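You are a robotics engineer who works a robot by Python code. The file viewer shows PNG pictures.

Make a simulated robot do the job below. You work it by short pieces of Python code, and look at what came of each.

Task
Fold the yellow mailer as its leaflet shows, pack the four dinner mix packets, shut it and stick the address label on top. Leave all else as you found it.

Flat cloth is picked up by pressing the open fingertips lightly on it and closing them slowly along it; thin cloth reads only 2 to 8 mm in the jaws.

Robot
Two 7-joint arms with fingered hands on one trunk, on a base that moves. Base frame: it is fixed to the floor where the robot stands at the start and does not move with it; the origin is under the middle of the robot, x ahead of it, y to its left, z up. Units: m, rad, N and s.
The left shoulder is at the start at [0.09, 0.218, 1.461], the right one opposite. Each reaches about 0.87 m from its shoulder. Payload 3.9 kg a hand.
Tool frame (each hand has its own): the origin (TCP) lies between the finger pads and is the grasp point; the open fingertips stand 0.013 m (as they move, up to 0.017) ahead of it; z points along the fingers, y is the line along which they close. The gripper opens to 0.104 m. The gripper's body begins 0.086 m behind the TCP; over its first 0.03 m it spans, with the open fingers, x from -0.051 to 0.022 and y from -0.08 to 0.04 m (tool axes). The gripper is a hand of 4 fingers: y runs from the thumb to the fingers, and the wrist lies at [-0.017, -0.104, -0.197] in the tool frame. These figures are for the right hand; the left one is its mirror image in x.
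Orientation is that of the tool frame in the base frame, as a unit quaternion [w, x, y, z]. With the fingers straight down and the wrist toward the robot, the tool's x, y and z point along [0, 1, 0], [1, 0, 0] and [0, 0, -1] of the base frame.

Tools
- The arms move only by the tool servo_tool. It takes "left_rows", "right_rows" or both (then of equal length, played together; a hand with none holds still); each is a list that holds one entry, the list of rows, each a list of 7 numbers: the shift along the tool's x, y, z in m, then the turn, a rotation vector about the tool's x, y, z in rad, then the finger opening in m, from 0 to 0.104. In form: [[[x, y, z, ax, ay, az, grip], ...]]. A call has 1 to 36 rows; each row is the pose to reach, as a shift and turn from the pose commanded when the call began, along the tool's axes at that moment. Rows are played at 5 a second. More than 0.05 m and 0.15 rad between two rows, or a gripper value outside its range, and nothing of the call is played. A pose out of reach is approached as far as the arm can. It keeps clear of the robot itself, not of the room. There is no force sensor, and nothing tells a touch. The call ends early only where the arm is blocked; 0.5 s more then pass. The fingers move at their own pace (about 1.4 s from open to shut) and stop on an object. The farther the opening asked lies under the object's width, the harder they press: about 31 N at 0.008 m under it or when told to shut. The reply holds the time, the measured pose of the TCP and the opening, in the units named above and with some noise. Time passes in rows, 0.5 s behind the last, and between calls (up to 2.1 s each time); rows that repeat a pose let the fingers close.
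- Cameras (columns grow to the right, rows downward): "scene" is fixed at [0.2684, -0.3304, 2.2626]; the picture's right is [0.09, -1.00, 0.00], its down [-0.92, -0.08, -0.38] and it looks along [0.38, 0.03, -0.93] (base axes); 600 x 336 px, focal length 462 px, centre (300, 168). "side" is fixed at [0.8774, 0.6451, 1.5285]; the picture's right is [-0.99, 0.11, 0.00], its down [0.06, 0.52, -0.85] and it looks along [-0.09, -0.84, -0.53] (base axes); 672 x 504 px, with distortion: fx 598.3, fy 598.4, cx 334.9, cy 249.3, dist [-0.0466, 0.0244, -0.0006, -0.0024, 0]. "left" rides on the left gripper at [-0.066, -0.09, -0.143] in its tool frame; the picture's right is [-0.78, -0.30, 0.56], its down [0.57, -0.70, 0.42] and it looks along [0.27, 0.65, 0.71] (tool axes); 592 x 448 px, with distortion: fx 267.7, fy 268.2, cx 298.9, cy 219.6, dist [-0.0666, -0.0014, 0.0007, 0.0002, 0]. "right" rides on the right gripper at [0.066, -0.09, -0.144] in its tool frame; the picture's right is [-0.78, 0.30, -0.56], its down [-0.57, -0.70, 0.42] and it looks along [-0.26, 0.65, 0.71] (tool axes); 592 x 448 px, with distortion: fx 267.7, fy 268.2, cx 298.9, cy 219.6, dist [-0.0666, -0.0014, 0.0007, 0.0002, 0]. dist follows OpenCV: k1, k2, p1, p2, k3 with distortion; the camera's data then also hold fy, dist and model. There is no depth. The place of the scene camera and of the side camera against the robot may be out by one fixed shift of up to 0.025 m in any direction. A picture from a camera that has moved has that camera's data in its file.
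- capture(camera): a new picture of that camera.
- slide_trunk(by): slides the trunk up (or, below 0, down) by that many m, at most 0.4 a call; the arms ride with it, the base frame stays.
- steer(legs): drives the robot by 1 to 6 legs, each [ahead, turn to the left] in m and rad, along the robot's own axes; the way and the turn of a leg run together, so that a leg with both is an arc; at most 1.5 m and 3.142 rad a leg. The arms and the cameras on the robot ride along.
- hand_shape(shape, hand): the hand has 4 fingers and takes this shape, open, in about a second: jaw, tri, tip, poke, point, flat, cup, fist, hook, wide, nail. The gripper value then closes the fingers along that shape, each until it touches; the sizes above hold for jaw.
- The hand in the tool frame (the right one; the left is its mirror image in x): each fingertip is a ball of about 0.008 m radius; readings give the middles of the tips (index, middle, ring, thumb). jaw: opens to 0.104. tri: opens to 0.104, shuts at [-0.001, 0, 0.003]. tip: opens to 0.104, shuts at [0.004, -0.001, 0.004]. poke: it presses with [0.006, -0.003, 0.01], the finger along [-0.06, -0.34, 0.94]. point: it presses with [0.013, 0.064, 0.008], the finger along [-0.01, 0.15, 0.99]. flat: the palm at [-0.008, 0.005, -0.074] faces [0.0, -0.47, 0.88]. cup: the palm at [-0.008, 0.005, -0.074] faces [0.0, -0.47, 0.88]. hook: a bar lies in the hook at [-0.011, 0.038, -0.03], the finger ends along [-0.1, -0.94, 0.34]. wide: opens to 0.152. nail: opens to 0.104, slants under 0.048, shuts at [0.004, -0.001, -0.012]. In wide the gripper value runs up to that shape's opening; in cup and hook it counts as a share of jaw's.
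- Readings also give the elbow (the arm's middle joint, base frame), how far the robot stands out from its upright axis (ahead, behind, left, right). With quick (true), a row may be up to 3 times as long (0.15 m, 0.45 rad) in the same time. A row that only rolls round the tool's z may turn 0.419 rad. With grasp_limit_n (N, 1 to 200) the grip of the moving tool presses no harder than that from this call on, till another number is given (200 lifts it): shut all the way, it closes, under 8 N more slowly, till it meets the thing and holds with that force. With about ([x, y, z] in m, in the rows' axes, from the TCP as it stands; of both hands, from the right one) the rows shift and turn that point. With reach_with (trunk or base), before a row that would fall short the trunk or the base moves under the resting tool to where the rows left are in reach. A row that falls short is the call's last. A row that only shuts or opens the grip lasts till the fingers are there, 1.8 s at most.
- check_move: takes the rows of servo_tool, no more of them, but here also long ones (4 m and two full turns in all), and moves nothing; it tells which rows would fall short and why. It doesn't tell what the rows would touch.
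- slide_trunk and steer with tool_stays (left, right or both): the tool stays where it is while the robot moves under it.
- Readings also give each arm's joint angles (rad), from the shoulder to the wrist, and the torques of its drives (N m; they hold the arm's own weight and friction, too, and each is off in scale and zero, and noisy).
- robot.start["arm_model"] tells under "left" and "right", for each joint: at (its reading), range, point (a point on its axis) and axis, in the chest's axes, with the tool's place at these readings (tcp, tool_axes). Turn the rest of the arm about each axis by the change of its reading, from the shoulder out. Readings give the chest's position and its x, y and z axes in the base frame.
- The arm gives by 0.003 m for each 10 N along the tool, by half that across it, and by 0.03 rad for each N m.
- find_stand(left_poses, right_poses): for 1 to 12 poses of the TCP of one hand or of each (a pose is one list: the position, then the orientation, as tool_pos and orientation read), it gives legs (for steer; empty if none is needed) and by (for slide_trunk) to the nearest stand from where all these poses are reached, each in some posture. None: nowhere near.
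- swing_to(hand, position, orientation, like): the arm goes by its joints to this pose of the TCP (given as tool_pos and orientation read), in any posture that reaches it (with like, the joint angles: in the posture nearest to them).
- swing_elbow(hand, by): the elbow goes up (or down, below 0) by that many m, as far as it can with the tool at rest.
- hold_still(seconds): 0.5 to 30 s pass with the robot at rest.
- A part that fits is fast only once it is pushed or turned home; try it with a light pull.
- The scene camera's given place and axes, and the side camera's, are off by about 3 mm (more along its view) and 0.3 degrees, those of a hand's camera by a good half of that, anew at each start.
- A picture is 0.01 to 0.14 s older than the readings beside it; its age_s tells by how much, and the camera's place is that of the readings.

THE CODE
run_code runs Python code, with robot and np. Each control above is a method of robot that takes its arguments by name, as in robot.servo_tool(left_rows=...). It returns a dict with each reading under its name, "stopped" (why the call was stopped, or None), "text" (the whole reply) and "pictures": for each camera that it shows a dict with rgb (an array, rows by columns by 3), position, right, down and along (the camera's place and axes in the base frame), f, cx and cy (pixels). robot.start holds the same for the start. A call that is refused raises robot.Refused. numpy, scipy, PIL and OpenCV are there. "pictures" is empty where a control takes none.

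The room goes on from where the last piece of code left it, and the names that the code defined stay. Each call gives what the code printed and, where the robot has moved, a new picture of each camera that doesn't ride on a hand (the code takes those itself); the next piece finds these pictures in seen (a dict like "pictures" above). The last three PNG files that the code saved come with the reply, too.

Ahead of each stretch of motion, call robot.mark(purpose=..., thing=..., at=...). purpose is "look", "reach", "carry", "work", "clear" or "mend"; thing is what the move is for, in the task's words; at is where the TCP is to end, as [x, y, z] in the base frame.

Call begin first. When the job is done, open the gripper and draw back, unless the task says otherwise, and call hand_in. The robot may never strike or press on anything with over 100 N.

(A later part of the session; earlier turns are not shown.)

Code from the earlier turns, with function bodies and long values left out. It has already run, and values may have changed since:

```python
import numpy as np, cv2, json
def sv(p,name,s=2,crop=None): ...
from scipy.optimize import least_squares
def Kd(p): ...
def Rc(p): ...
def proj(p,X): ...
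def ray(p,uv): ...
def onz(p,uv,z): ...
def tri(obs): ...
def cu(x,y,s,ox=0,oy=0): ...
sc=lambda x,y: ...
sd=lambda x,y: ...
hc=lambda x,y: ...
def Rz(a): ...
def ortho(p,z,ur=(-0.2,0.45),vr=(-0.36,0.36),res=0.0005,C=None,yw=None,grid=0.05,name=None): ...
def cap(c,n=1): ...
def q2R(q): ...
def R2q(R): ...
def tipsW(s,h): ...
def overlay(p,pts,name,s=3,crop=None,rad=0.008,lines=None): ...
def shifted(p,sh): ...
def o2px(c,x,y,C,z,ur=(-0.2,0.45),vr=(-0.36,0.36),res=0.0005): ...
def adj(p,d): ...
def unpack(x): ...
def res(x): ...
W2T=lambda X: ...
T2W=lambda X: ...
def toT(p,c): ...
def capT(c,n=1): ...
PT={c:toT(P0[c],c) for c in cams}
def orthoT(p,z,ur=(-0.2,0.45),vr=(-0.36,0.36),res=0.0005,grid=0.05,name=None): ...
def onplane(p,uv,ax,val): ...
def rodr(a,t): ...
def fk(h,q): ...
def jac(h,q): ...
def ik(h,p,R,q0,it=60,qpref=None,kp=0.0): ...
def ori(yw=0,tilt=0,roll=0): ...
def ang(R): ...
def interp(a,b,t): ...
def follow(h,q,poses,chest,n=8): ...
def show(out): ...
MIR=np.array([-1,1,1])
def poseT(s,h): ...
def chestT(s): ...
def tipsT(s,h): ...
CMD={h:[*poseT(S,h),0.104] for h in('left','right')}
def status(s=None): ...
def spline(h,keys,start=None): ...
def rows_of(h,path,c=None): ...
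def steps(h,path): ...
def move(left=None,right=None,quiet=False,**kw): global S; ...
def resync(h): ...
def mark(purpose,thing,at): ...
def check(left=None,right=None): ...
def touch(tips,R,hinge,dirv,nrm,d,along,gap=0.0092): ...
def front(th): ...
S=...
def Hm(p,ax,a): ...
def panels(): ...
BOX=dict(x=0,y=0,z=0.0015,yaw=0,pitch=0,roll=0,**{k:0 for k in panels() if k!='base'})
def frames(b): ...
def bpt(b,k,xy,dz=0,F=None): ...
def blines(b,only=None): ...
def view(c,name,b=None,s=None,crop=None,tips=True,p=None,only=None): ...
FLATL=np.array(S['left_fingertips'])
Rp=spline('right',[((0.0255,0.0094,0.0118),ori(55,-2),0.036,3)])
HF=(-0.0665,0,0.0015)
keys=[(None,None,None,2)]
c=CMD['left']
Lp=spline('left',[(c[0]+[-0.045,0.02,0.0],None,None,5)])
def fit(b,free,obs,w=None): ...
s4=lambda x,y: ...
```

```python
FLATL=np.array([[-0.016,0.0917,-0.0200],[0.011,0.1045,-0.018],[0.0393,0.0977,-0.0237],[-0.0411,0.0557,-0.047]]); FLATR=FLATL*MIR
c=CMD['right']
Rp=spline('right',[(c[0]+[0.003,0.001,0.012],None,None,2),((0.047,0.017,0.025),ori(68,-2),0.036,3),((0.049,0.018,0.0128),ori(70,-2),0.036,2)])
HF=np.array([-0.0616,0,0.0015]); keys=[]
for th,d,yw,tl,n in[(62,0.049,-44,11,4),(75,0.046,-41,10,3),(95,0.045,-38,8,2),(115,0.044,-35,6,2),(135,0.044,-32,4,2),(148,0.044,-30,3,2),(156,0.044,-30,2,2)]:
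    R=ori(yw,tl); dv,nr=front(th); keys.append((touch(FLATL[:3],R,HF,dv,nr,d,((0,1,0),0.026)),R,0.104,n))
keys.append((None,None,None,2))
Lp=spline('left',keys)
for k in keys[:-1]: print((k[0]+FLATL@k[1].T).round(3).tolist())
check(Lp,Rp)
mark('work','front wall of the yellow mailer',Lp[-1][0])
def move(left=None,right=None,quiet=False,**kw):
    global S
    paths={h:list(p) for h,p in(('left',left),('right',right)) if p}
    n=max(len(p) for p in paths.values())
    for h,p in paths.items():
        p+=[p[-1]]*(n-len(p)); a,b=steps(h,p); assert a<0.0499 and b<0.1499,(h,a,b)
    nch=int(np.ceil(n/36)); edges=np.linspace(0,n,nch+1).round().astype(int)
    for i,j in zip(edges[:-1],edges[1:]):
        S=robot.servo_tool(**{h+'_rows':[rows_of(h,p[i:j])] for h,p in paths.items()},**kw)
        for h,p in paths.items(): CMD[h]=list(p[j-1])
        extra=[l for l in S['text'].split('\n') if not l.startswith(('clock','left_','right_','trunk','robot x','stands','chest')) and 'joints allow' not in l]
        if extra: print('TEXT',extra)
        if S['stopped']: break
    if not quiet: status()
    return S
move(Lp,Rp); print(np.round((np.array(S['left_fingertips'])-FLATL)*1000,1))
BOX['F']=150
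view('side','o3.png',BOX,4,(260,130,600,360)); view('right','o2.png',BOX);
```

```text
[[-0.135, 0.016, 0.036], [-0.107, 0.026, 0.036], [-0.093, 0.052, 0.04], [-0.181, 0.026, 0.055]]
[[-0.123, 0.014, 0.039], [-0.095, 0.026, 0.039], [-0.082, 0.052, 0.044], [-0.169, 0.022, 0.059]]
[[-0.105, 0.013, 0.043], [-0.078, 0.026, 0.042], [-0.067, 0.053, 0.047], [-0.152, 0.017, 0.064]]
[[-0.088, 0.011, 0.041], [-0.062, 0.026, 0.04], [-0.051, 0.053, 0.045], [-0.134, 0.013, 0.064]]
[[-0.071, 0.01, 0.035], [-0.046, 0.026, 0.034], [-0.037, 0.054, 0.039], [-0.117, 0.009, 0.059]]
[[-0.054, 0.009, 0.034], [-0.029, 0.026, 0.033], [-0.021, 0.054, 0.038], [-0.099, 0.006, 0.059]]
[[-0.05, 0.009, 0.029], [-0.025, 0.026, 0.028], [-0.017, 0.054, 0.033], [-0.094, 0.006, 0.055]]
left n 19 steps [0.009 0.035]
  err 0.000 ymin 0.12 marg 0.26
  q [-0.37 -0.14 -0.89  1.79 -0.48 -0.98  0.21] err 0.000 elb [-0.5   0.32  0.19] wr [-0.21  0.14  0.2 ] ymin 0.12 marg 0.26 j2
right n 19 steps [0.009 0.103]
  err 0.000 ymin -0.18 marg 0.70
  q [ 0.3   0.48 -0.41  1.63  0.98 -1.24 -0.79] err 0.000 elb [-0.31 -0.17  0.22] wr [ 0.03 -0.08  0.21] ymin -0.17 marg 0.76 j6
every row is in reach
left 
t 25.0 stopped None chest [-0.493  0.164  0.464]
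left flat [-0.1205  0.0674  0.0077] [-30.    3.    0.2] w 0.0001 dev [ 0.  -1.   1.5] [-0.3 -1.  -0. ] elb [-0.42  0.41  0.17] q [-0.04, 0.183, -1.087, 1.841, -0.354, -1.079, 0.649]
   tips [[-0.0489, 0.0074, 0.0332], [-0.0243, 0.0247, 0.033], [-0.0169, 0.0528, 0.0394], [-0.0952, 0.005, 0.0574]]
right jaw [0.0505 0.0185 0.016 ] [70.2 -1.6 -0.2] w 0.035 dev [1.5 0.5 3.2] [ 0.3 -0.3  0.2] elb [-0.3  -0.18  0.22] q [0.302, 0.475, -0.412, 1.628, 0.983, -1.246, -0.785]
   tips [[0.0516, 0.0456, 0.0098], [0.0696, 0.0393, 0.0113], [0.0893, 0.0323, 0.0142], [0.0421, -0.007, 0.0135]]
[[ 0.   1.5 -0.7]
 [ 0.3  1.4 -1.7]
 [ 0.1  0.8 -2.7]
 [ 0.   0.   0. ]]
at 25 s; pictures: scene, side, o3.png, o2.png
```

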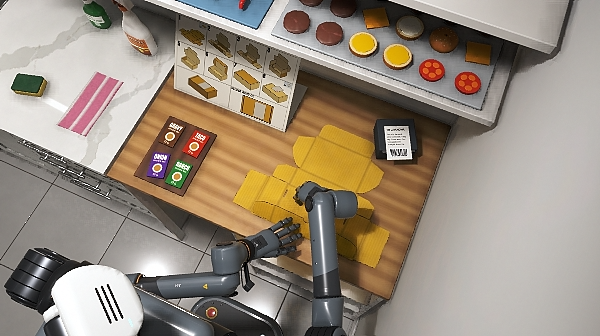

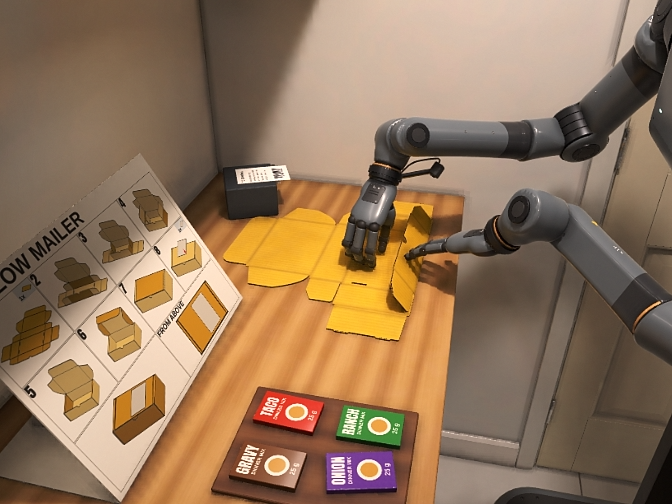

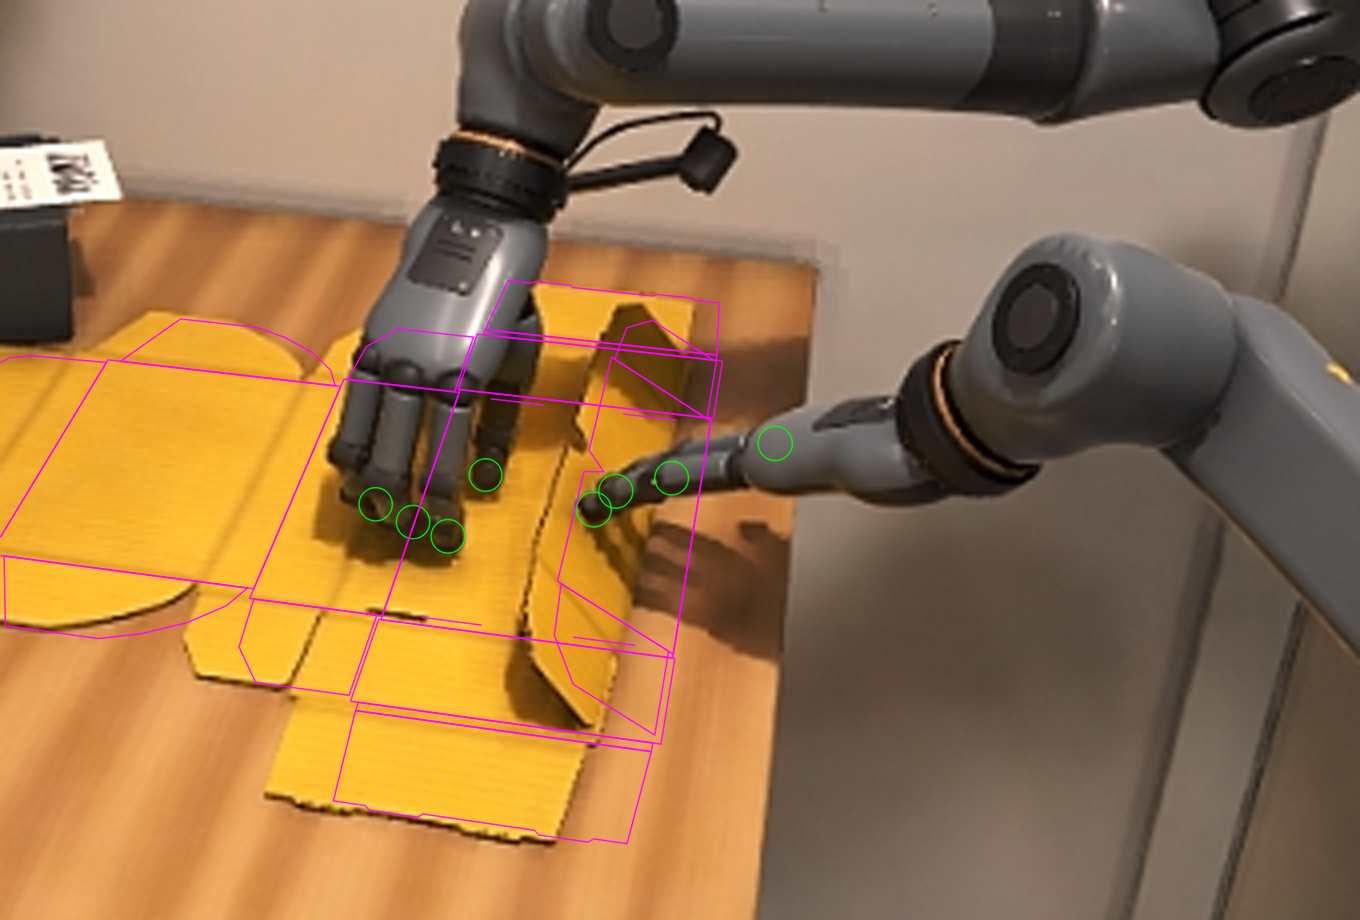

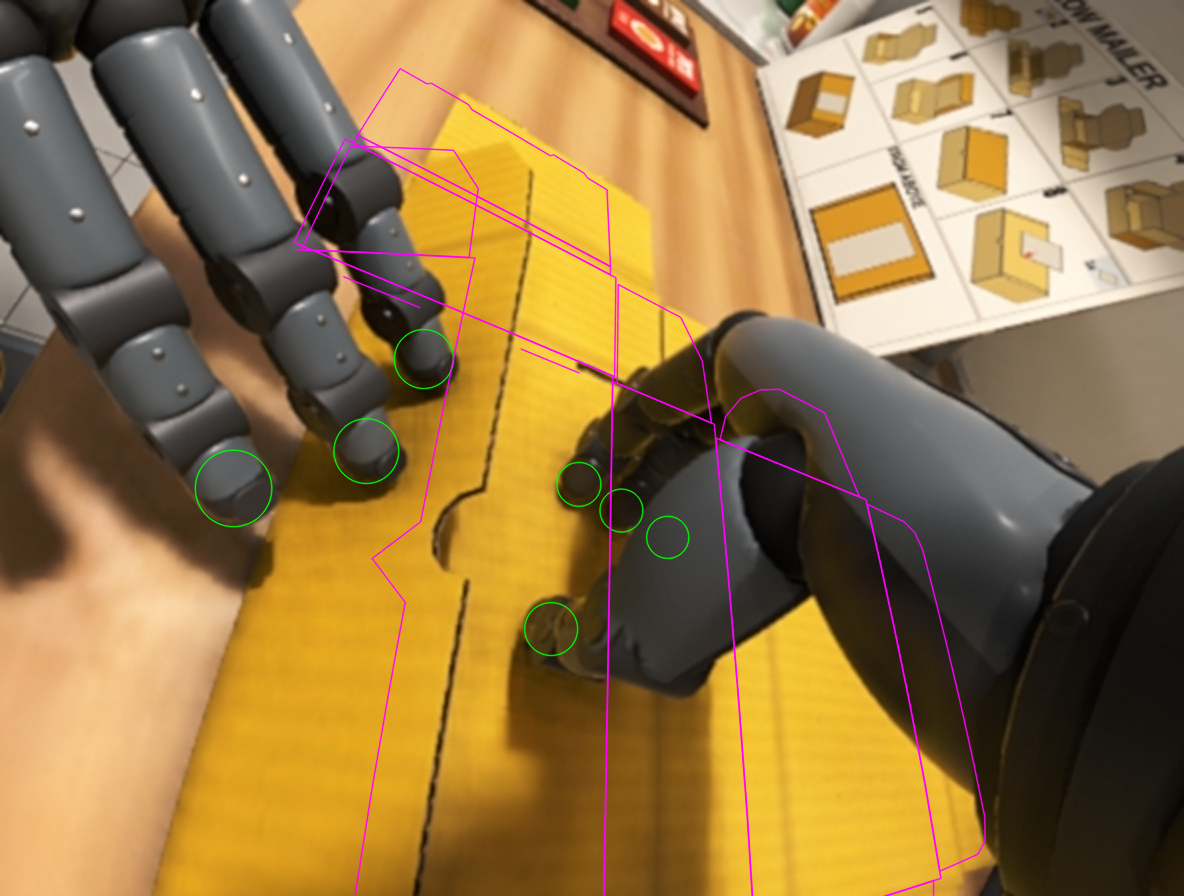

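```python
fit(BOX,['x','y','yaw','F'],[('right','F',(-0.129,0.011),hc(484,489)),('right','F',(-0.129,-0.011),hc(467,580)),('right','F',(-0.119,0),hc(436,540)),
 ('side','base',(0.035,0.102),s4(396,614)),('side','wR',(0.232,-0.151),s4(152,312)),('side','IL',(0.0605,0.2385),s4(266,794)),('side','IL',(-0.0605,0.2385),s4(555,841)),('right','IL',(-0.0605,0.2385),hc(461,94)),('right','IL',(0.0605,0.2385),hc(650,209))])
view('side','o3.png',BOX,4,(200,130,540,360)); view('right','o2.png',BOX);view('scene','o1.png',BOX,5,(210,100,440,290));
```

```text
{'x': 0.0271, 'y': 0.0037, 'yaw': -1.7, 'F': 131.2} res [0.7 0.2 2.4 0.7 0.1 0.8 0.6 1.5 1.7]
at 25 s; pictures: o3.png, o2.png, o1.png
```

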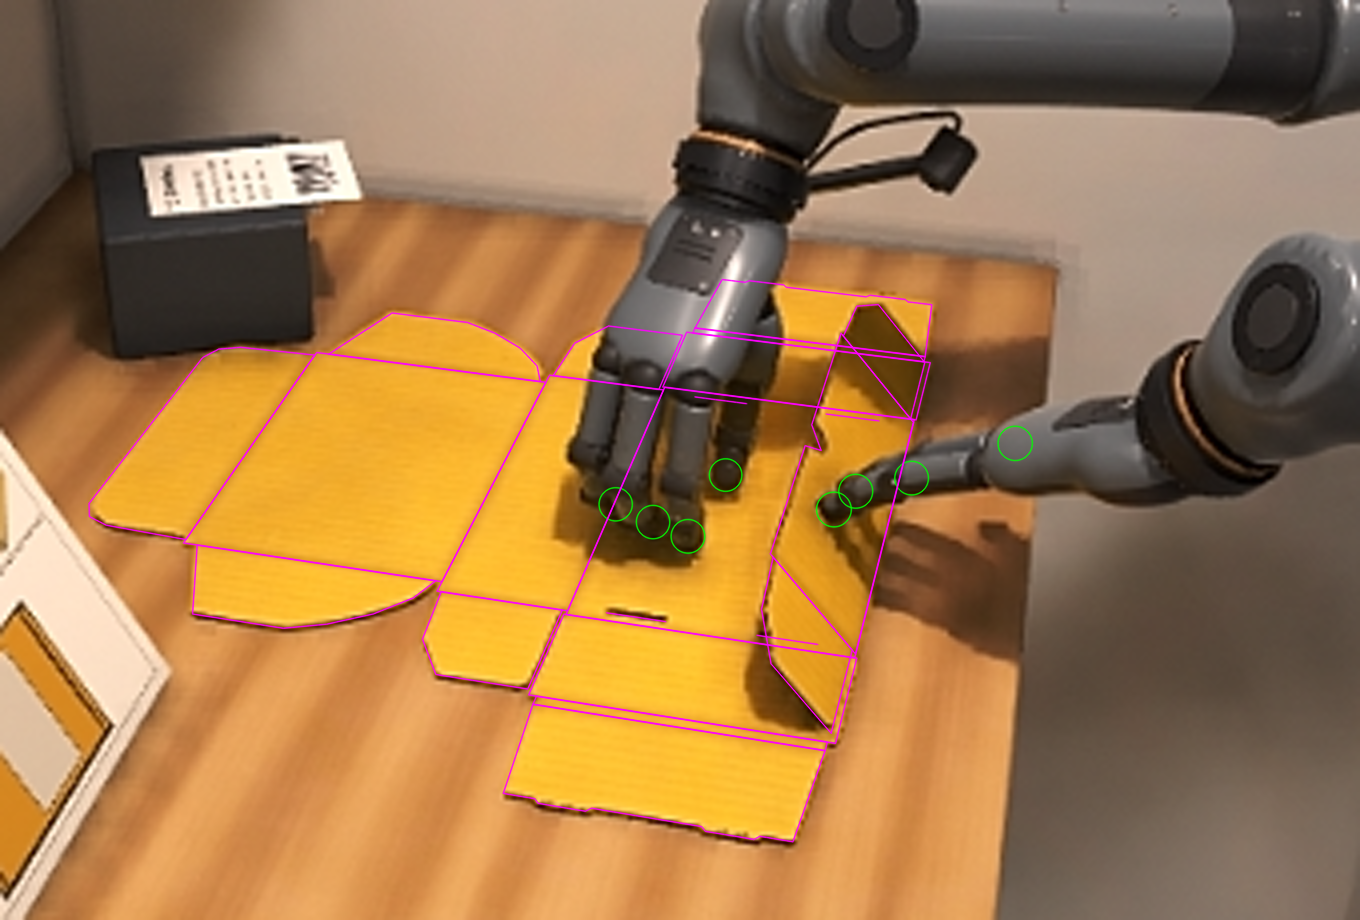

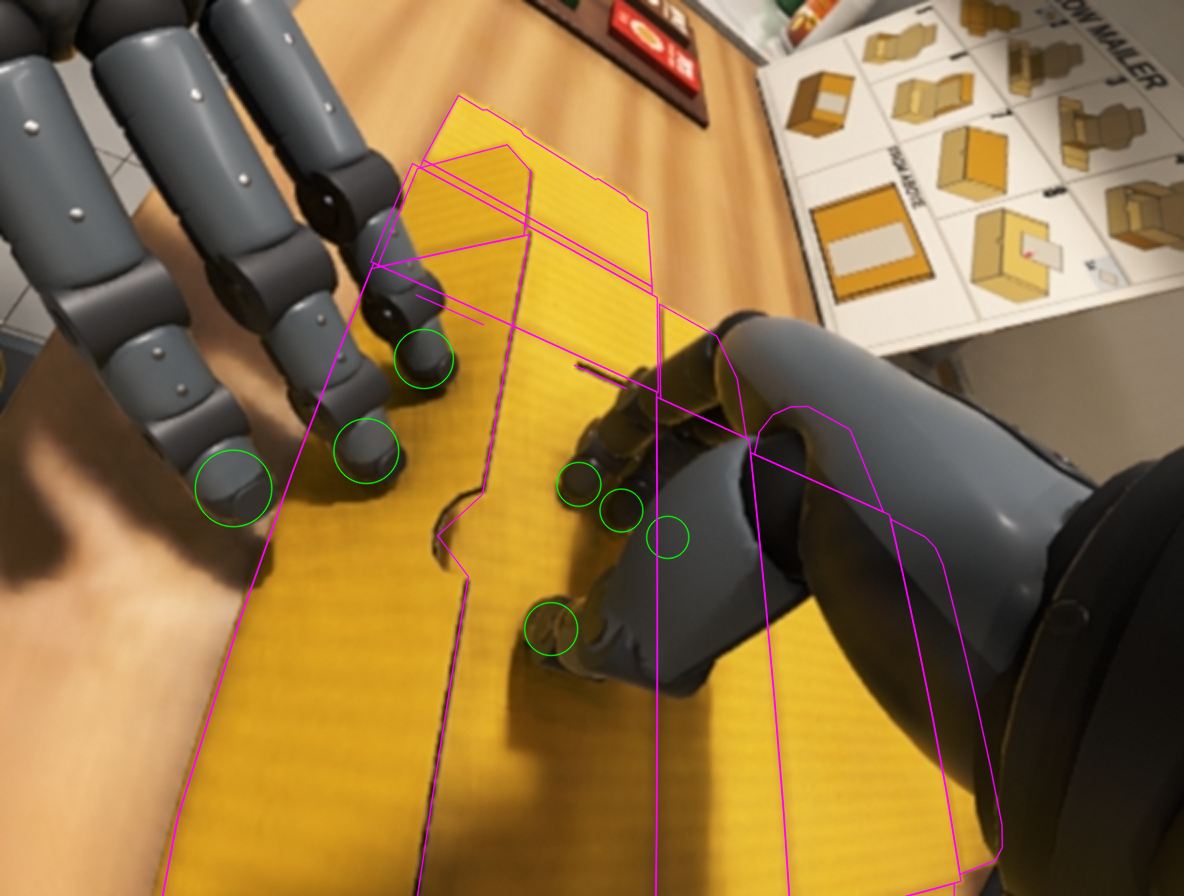

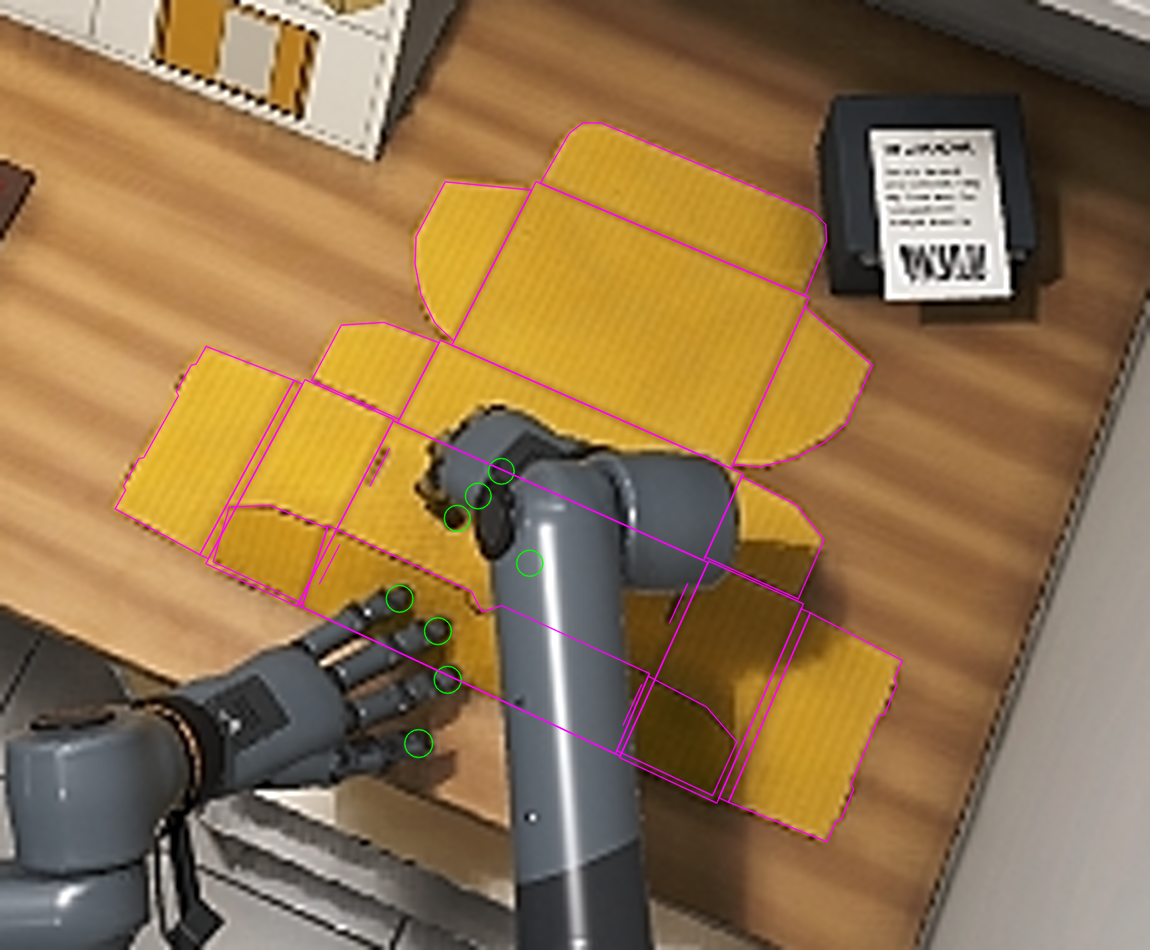

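```python
c=CMD['left']
Lp=spline('left',[(c[0]+[0.008,0,-0.004],None,None,2),(c[0]+[0.0135,0,-0.0095],None,None,2)])
mark('work','front wall of the yellow mailer',Lp[-1][0])
move(Lp); PR1=capT('right',2); PS1=capT('side',2); S1=S
b=dict(BOX,F=152)
view('right','o1.png',b,p=PR1);
c=CMD['left']
Lp=spline('left',[(c[0]+[-0.02,0,0.018],None,None,3),(c[0]+[-0.05,0.005,0.026],None,None,2),(c[0]+[-0.095,0.025,0.025],ori(-36,6),None,4)])
mark('clear','front wall of the yellow mailer',Lp[-1][0])
move(Lp); BOX['F']=90
view('side','o3.png',BOX,4,(260,130,600,360)); view('right','o2.png',BOX);
```

```text
t 26.3 stopped None chest [-0.495  0.164  0.462]
left flat [-0.108   0.0669  0.0017] [-30.2   4.4   0.6] w 0.0001 dev [-1.  -1.5  5. ] [-0.7 -2.3 -0.1] elb [-0.4   0.42  0.17] q [0.028, 0.218, -1.107, 1.805, -0.335, -1.047, 0.716]
   tips [[-0.0396, 0.0085, 0.0263], [-0.0124, 0.0242, 0.0295], [-0.0065, 0.0532, 0.0338], [-0.0839, 0.0048, 0.0524]]
right jaw [0.0494 0.0194 0.0162] [70.1 -1.7 -0.2] w 0.036 dev [0.4 1.4 3.4] [ 0.2 -0.3  0.1] elb [-0.31 -0.17  0.22] q [0.302, 0.475, -0.414, 1.628, 0.979, -1.246, -0.784]
   tips [[0.0497, 0.0465, 0.0112], [0.0685, 0.0401, 0.0115], [0.0882, 0.0331, 0.0143], [0.0409, -0.0062, 0.0137]]
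t 29.1 stopped None chest [-0.493  0.164  0.462]
left flat [-0.2009  0.0929  0.021 ] [-36.1   6.2  -0. ] w 0.0001 dev [ 1.1 -0.5 -0.7] [-0.2 -0.2 -0.1] elb [-0.46  0.48  0.19] q [-0.154, 0.429, -1.234, 2.077, -0.471, -1.012, 0.723]
   tips [[-0.1373, 0.0281, 0.0506], [-0.1121, 0.0417, 0.0513], [-0.105, 0.07, 0.0502], [-0.1844, 0.0301, 0.0738]]
right jaw [0.0498 0.0193 0.0164] [70.2 -1.7  0. ] w 0.0351 dev [0.8 1.3 3.6] [ 0.3 -0.1  0.2] elb [-0.31 -0.18  0.22] q [0.302, 0.476, -0.412, 1.63, 0.984, -1.251, -0.785]
   tips [[0.0496, 0.046, 0.0116], [0.0689, 0.0401, 0.0116], [0.0886, 0.0331, 0.0144], [0.0414, -0.0062, 0.0139]]
at 29 s; pictures: scene, side, o1.png, o3.png, o2.png
```

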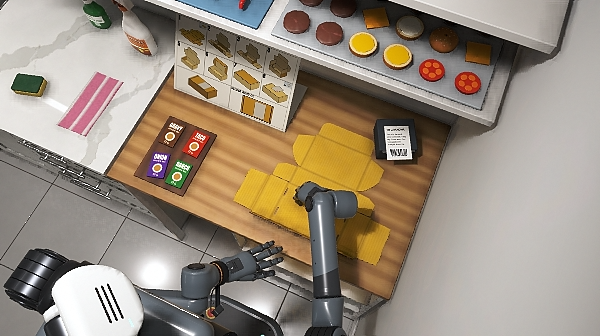

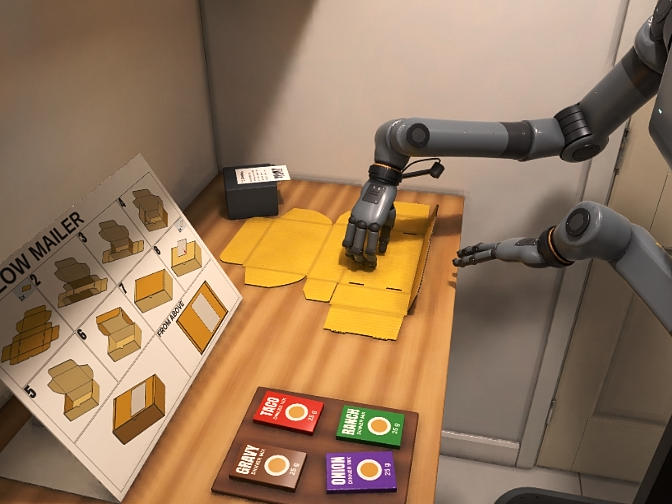

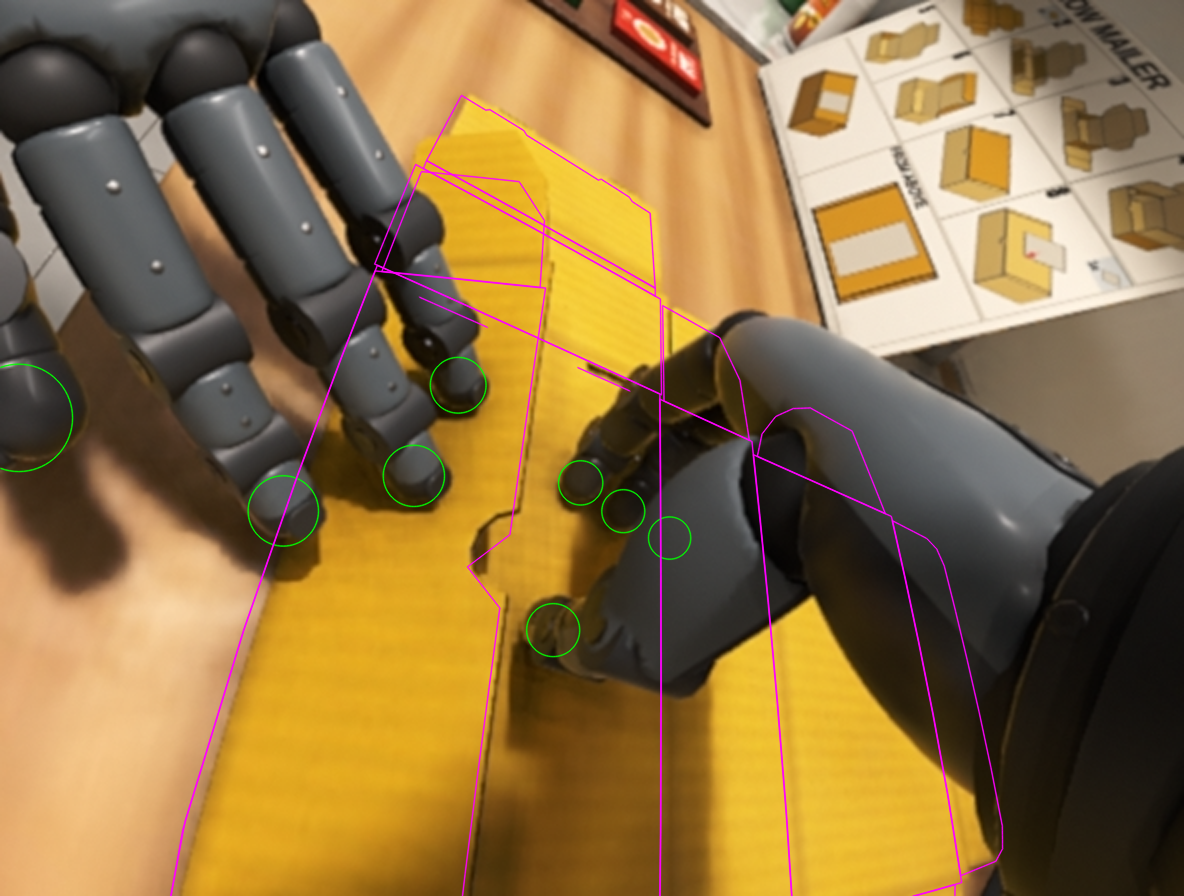

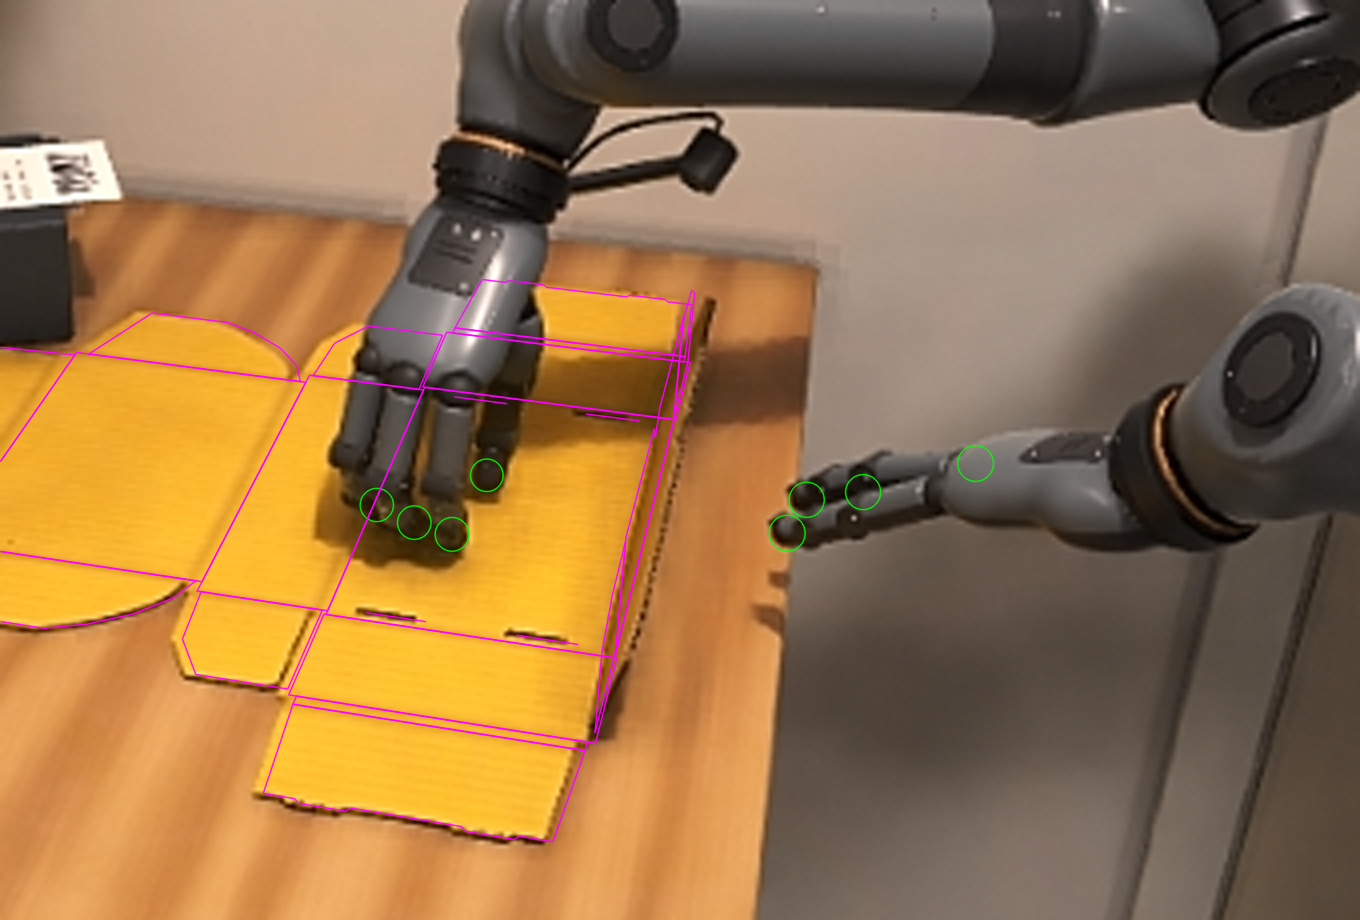

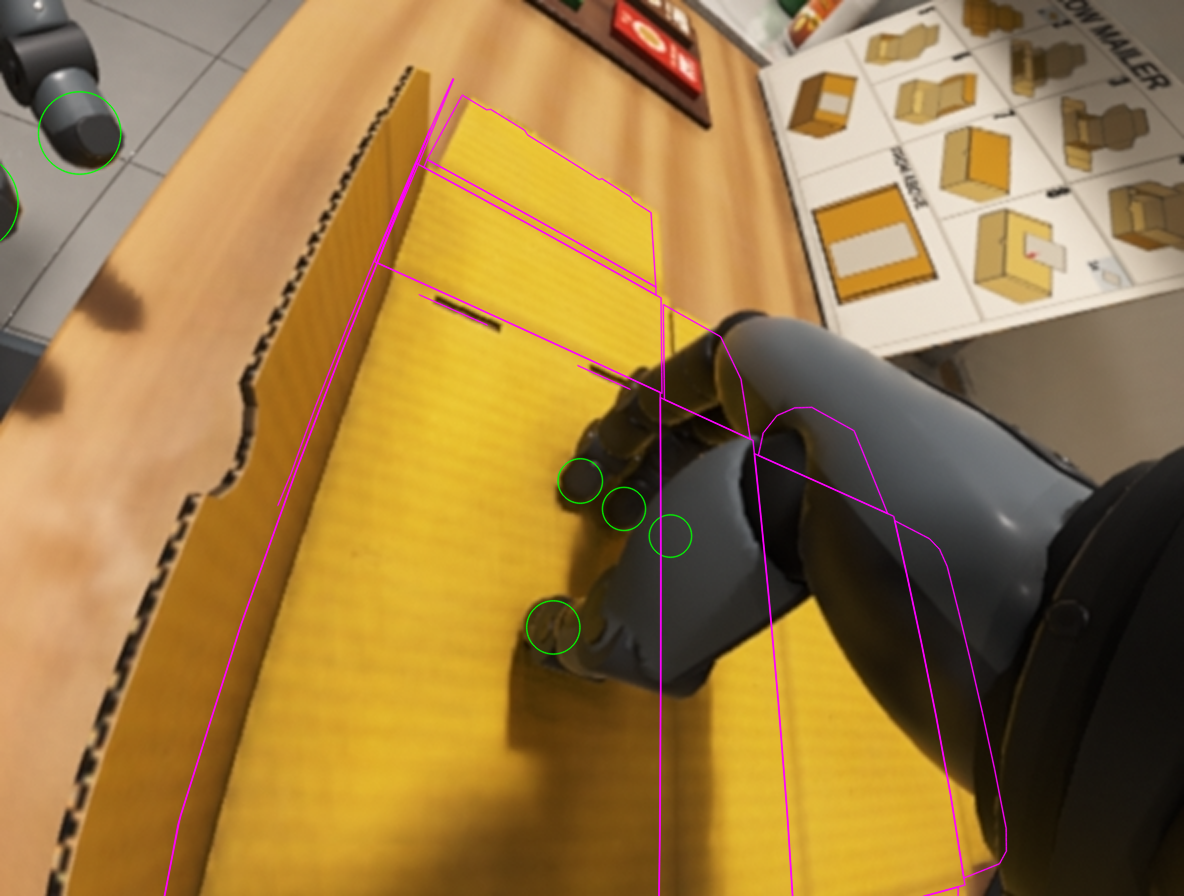

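```python
fit(BOX,['x','y','yaw','F'],[('right','F',(-0.129,0.011),hc(244,380)),('right','F',(-0.129,-0.011),hc(194,495)),('right','eFL',(-0.1245,0.143),hc(411,68)),
 ('side','base',(0.035,0.102),s4(387,614)),('side','base',(-0.035,0.102),s4(536,636)),('side','wR',(0.232,-0.151),s4(146,312)),('side','IL',(0.0605,0.2385),s4(255,794)),('side','IL',(-0.0605,0.2385),s4(545,841)),('right','base',(-0.035,0.102),hc(468,313))])
b=dict(BOX,F=145)
fit(b,['F','eFL'],[(PR1,'F',(-0.129,0.011),hc(519,511)),(PR1,'F',(-0.129,-0.011),hc(506,596)),(PR1,'F',(-0.129,0.105),hc(552,263)),(PR1,'eFL',(-0.111,0.167),hc(520,133))])
sv(PR1,'o1.png',5,(170,30,330,200)); sv(PS1,'o2.png',8,(340,200,470,345))
print(S1['left_joint torques'],S['left_joint torques'],S1['left_fingertips'])
```

```text
{'x': 0.0327, 'y': 0.0044, 'yaw': -1.3, 'F': 73.1} res [2.  0.6 2.5 0.6 0.6 1.9 0.4 0.4 1.3]
{'F': 137.7, 'eFL': -12.1} res [0.3 1.4 2.1 2.5]
[5.31, -2.39, 3.92, 5.01, -0.66, 0.01, 0.47] [1.59, -1.82, 0.82, 8.82, -1.11, 0.62, 0.13] [[-0.016, 0.0901, -0.0179], [0.0113, 0.1059, -0.0197], [0.0394, 0.0968, -0.0244], [-0.0411, 0.0557, -0.047]]
at 29 s; pictures: o1.png, o2.png
```

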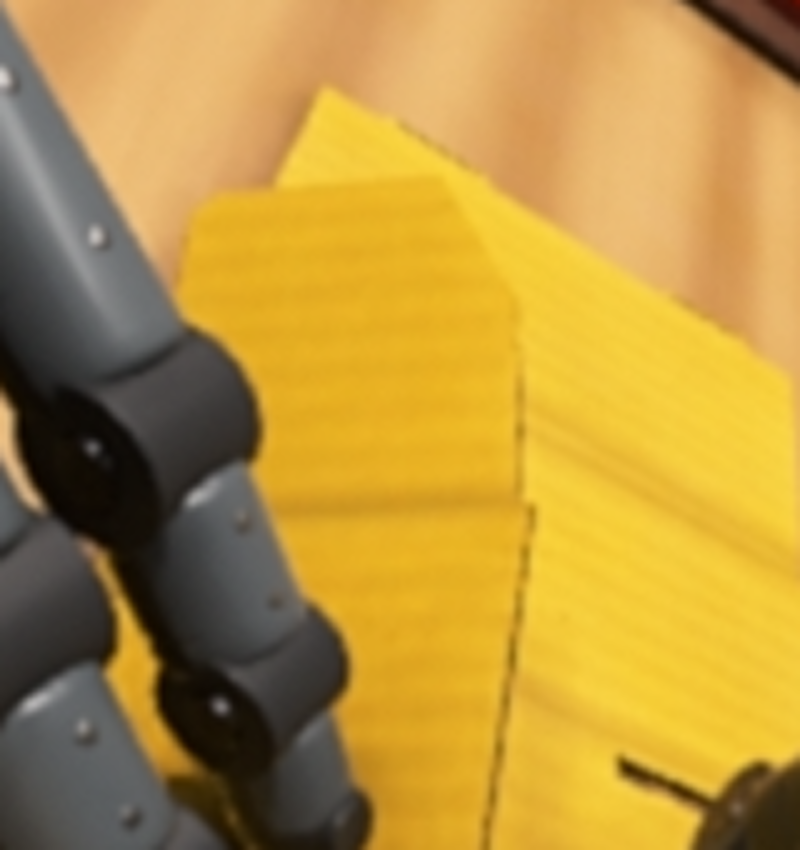

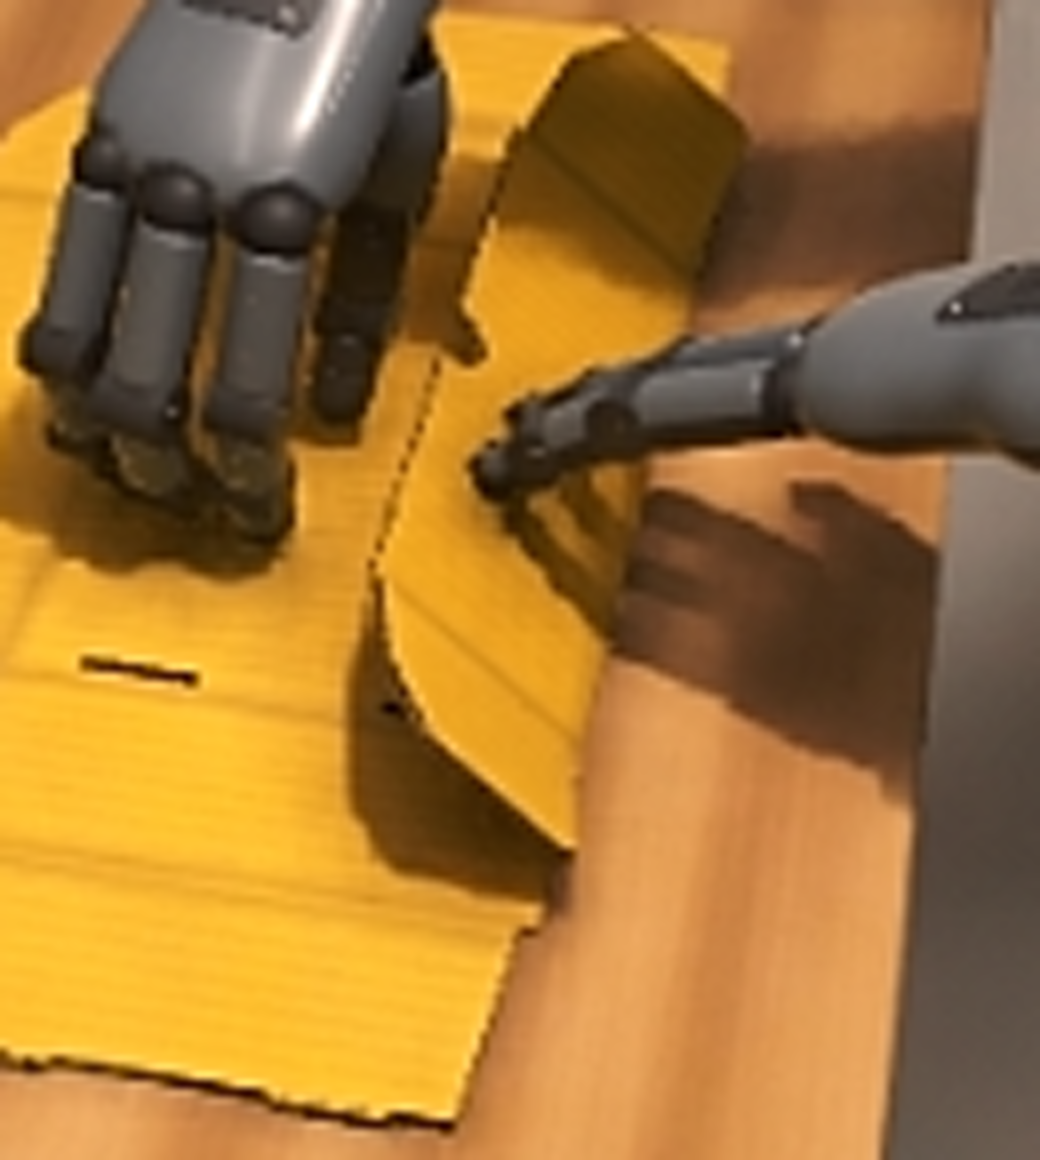

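```python
LOG=[]
_move=move
def move(left=None,right=None,quiet=False,**kw):
    r=_move(left,right,quiet,**kw); LOG.append((r,{h:list(CMD[h]) for h in CMD})); return r
def pan(b,k):
    """hinge point (mid), direction away from the hinge, outer normal, axis"""
    F=frames(b); par,p,ax,poly=panels()[k]; M=F[k]; ax=np.array(ax,float)
    d=np.cross(ax,[0,0,1.]); c=np.mean(poly,0); h=np.array(p,float); h=h+ax*(np.r_[c,0]@ax)
    return (M@np.r_[h,1])[:3],M[:3,:3]@d,-M[:3,2],M[:3,:3]@ax
c=CMD['right']
Rp=spline('right',[(c[0]+[0.002,0,0.011],None,None,2),(c[0]+[0.016,0,0.011],None,None,2),(c[0]+[0.018,0,-0.002],None,None,2)])
keys=[]
for th,d,yw,tl,ex,n in[(62,0.049,-34,4,0,6),(75,0.047,-32,0,0,2),(95,0.046,-30,-4,0,2),(115,0.046,-28,-8,0.001,2),(135,0.046,-26,-12,0.003,2),(146,0.046,-25,-14,0.005,2),(153,0.046,-25,-15,0.007,2)]:
    R=ori(yw,tl); h,dv,nr,ax=pan(dict(BOX,F=th),'F'); Tp=FLATL@R.T
    p=touch(FLATL[1:3],R,h,dv,nr,d,((0,1,0),0.03))-[0,0,ex]; keys.append((p,R,0.104,n))
    print(th,[(round((p+t-h)@dv,3),round((p+t-h)@nr,3)) for t in Tp])
Lp=spline('left',keys)
check(Lp,Rp)
mark('work','front wall of the yellow mailer',Lp[-1][0])
move(Lp,Rp); print(np.round((np.array(S['left_fingertips'])-FLATL)*1000,1),S['left_joint torques'],S['right_joint torques'])
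b=dict(BOX,F=153)
view('side','o3.png',b,4,(260,130,600,360)); view('right','o2.png',b);
```

```text
62 [(np.float64(0.036), np.float64(0.042)), (np.float64(0.049), np.float64(0.02)), (np.float64(0.049), np.float64(0.01)), (np.float64(-0.007), np.float64(0.071))]
75 [(np.float64(0.042), np.float64(0.043)), (np.float64(0.05), np.float64(0.02)), (np.float64(0.047), np.float64(0.01)), (np.float64(0.004), np.float64(0.078))]
95 [(np.float64(0.052), np.float64(0.041)), (np.float64(0.053), np.float64(0.017)), (np.float64(0.046), np.float64(0.01)), (np.float64(0.026), np.float64(0.086))]
115 [(np.float64(0.063), np.float64(0.036)), (np.float64(0.056), np.float64(0.013)), (np.float64(0.047), np.float64(0.009)), (np.float64(0.051), np.float64(0.085))]
135 [(np.float64(0.061), np.float64(0.026)), (np.float64(0.048), np.float64(0.007)), (np.float64(0.038), np.float64(0.007)), (np.float64(0.063), np.float64(0.076))]
146 [(np.float64(0.064), np.float64(0.021)), (np.float64(0.049), np.float64(0.005)), (np.float64(0.039), np.float64(0.007)), (np.float64(0.074), np.float64(0.07))]
153 [(np.float64(0.066), np.float64(0.017)), (np.float64(0.049), np.float64(0.003)), (np.float64(0.04), np.float64(0.006)), (np.float64(0.082), np.float64(0.065))]
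left n 18 steps [0.032 0.045]
  err 0.000 ymin 0.06 marg 0.40
  q [ 0.   -0.   -1.15  1.71 -0.25 -1.43  0.72] err 0.000 elb [-0.41  0.36  0.17] wr [-0.22  0.07  0.21] ymin 0.06 marg 0.40 j2
right n 18 steps [0.007 0.   ]
  err 0.000 ymin -0.18 marg 0.74
  q [ 0.36  0.46 -0.42  1.54  1.   -1.24 -0.81] err 0.000 elb [-0.29 -0.17  0.23] wr [ 0.05 -0.08  0.21] ymin -0.17 marg 0.77 j6
every row is in reach
left 
TEXT ['stopped in row 8 (left hand): the arm was blocked; the commanded pose is now the measured one']
t 31.9 stopped stopped in row 8 (left hand): the arm was blocked; the commanded pose is now the measured one chest [-0.493  0.164  0.462]
left flat [-0.1194  0.0398 -0.0385] [-34.4  13.7  -0.9] w 0.0001 dev [ 59.9   3.  -30. ] [-15.1 -24.5  -9.2] elb [-0.42  0.42  0.17] q [-0.042, 0.216, -1.133, 1.63, -0.569, -0.702, 0.864]
   tips [[-0.0567, -0.0235, 0.0077], [-0.033, -0.0059, 0.0047], [-0.026, 0.0229, 0.0049], [-0.1069, -0.0177, 0.021]]
right jaw [0.0685 0.0185 0.0154] [70.1 -1.9 -0.1] w 0.0358 dev [1.5 0.5 4.6] [ 0.1 -0.1  0.1] elb [-0.29 -0.17  0.23] q [0.363, 0.463, -0.415, 1.55, 0.998, -1.244, -0.805]
   tips [[0.0683, 0.0452, 0.0104], [0.0876, 0.0393, 0.0105], [0.1073, 0.0323, 0.0134], [0.06, -0.007, 0.013]]
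[[-1.2  4.3 -3.8]
 [-0.2  0.1 -1.1]
 [-0.8 -3.2  1.5]
 [ 0.   0.   0. ]] [1.72, -2.13, 1.04, 5.19, 0.17, -0.47, 0.09] [10.86, 4.57, 5.37, 5.31, -0.31, 0.35, -0.13]
at 32 s; pictures: scene, side, o3.png, o2.png
```

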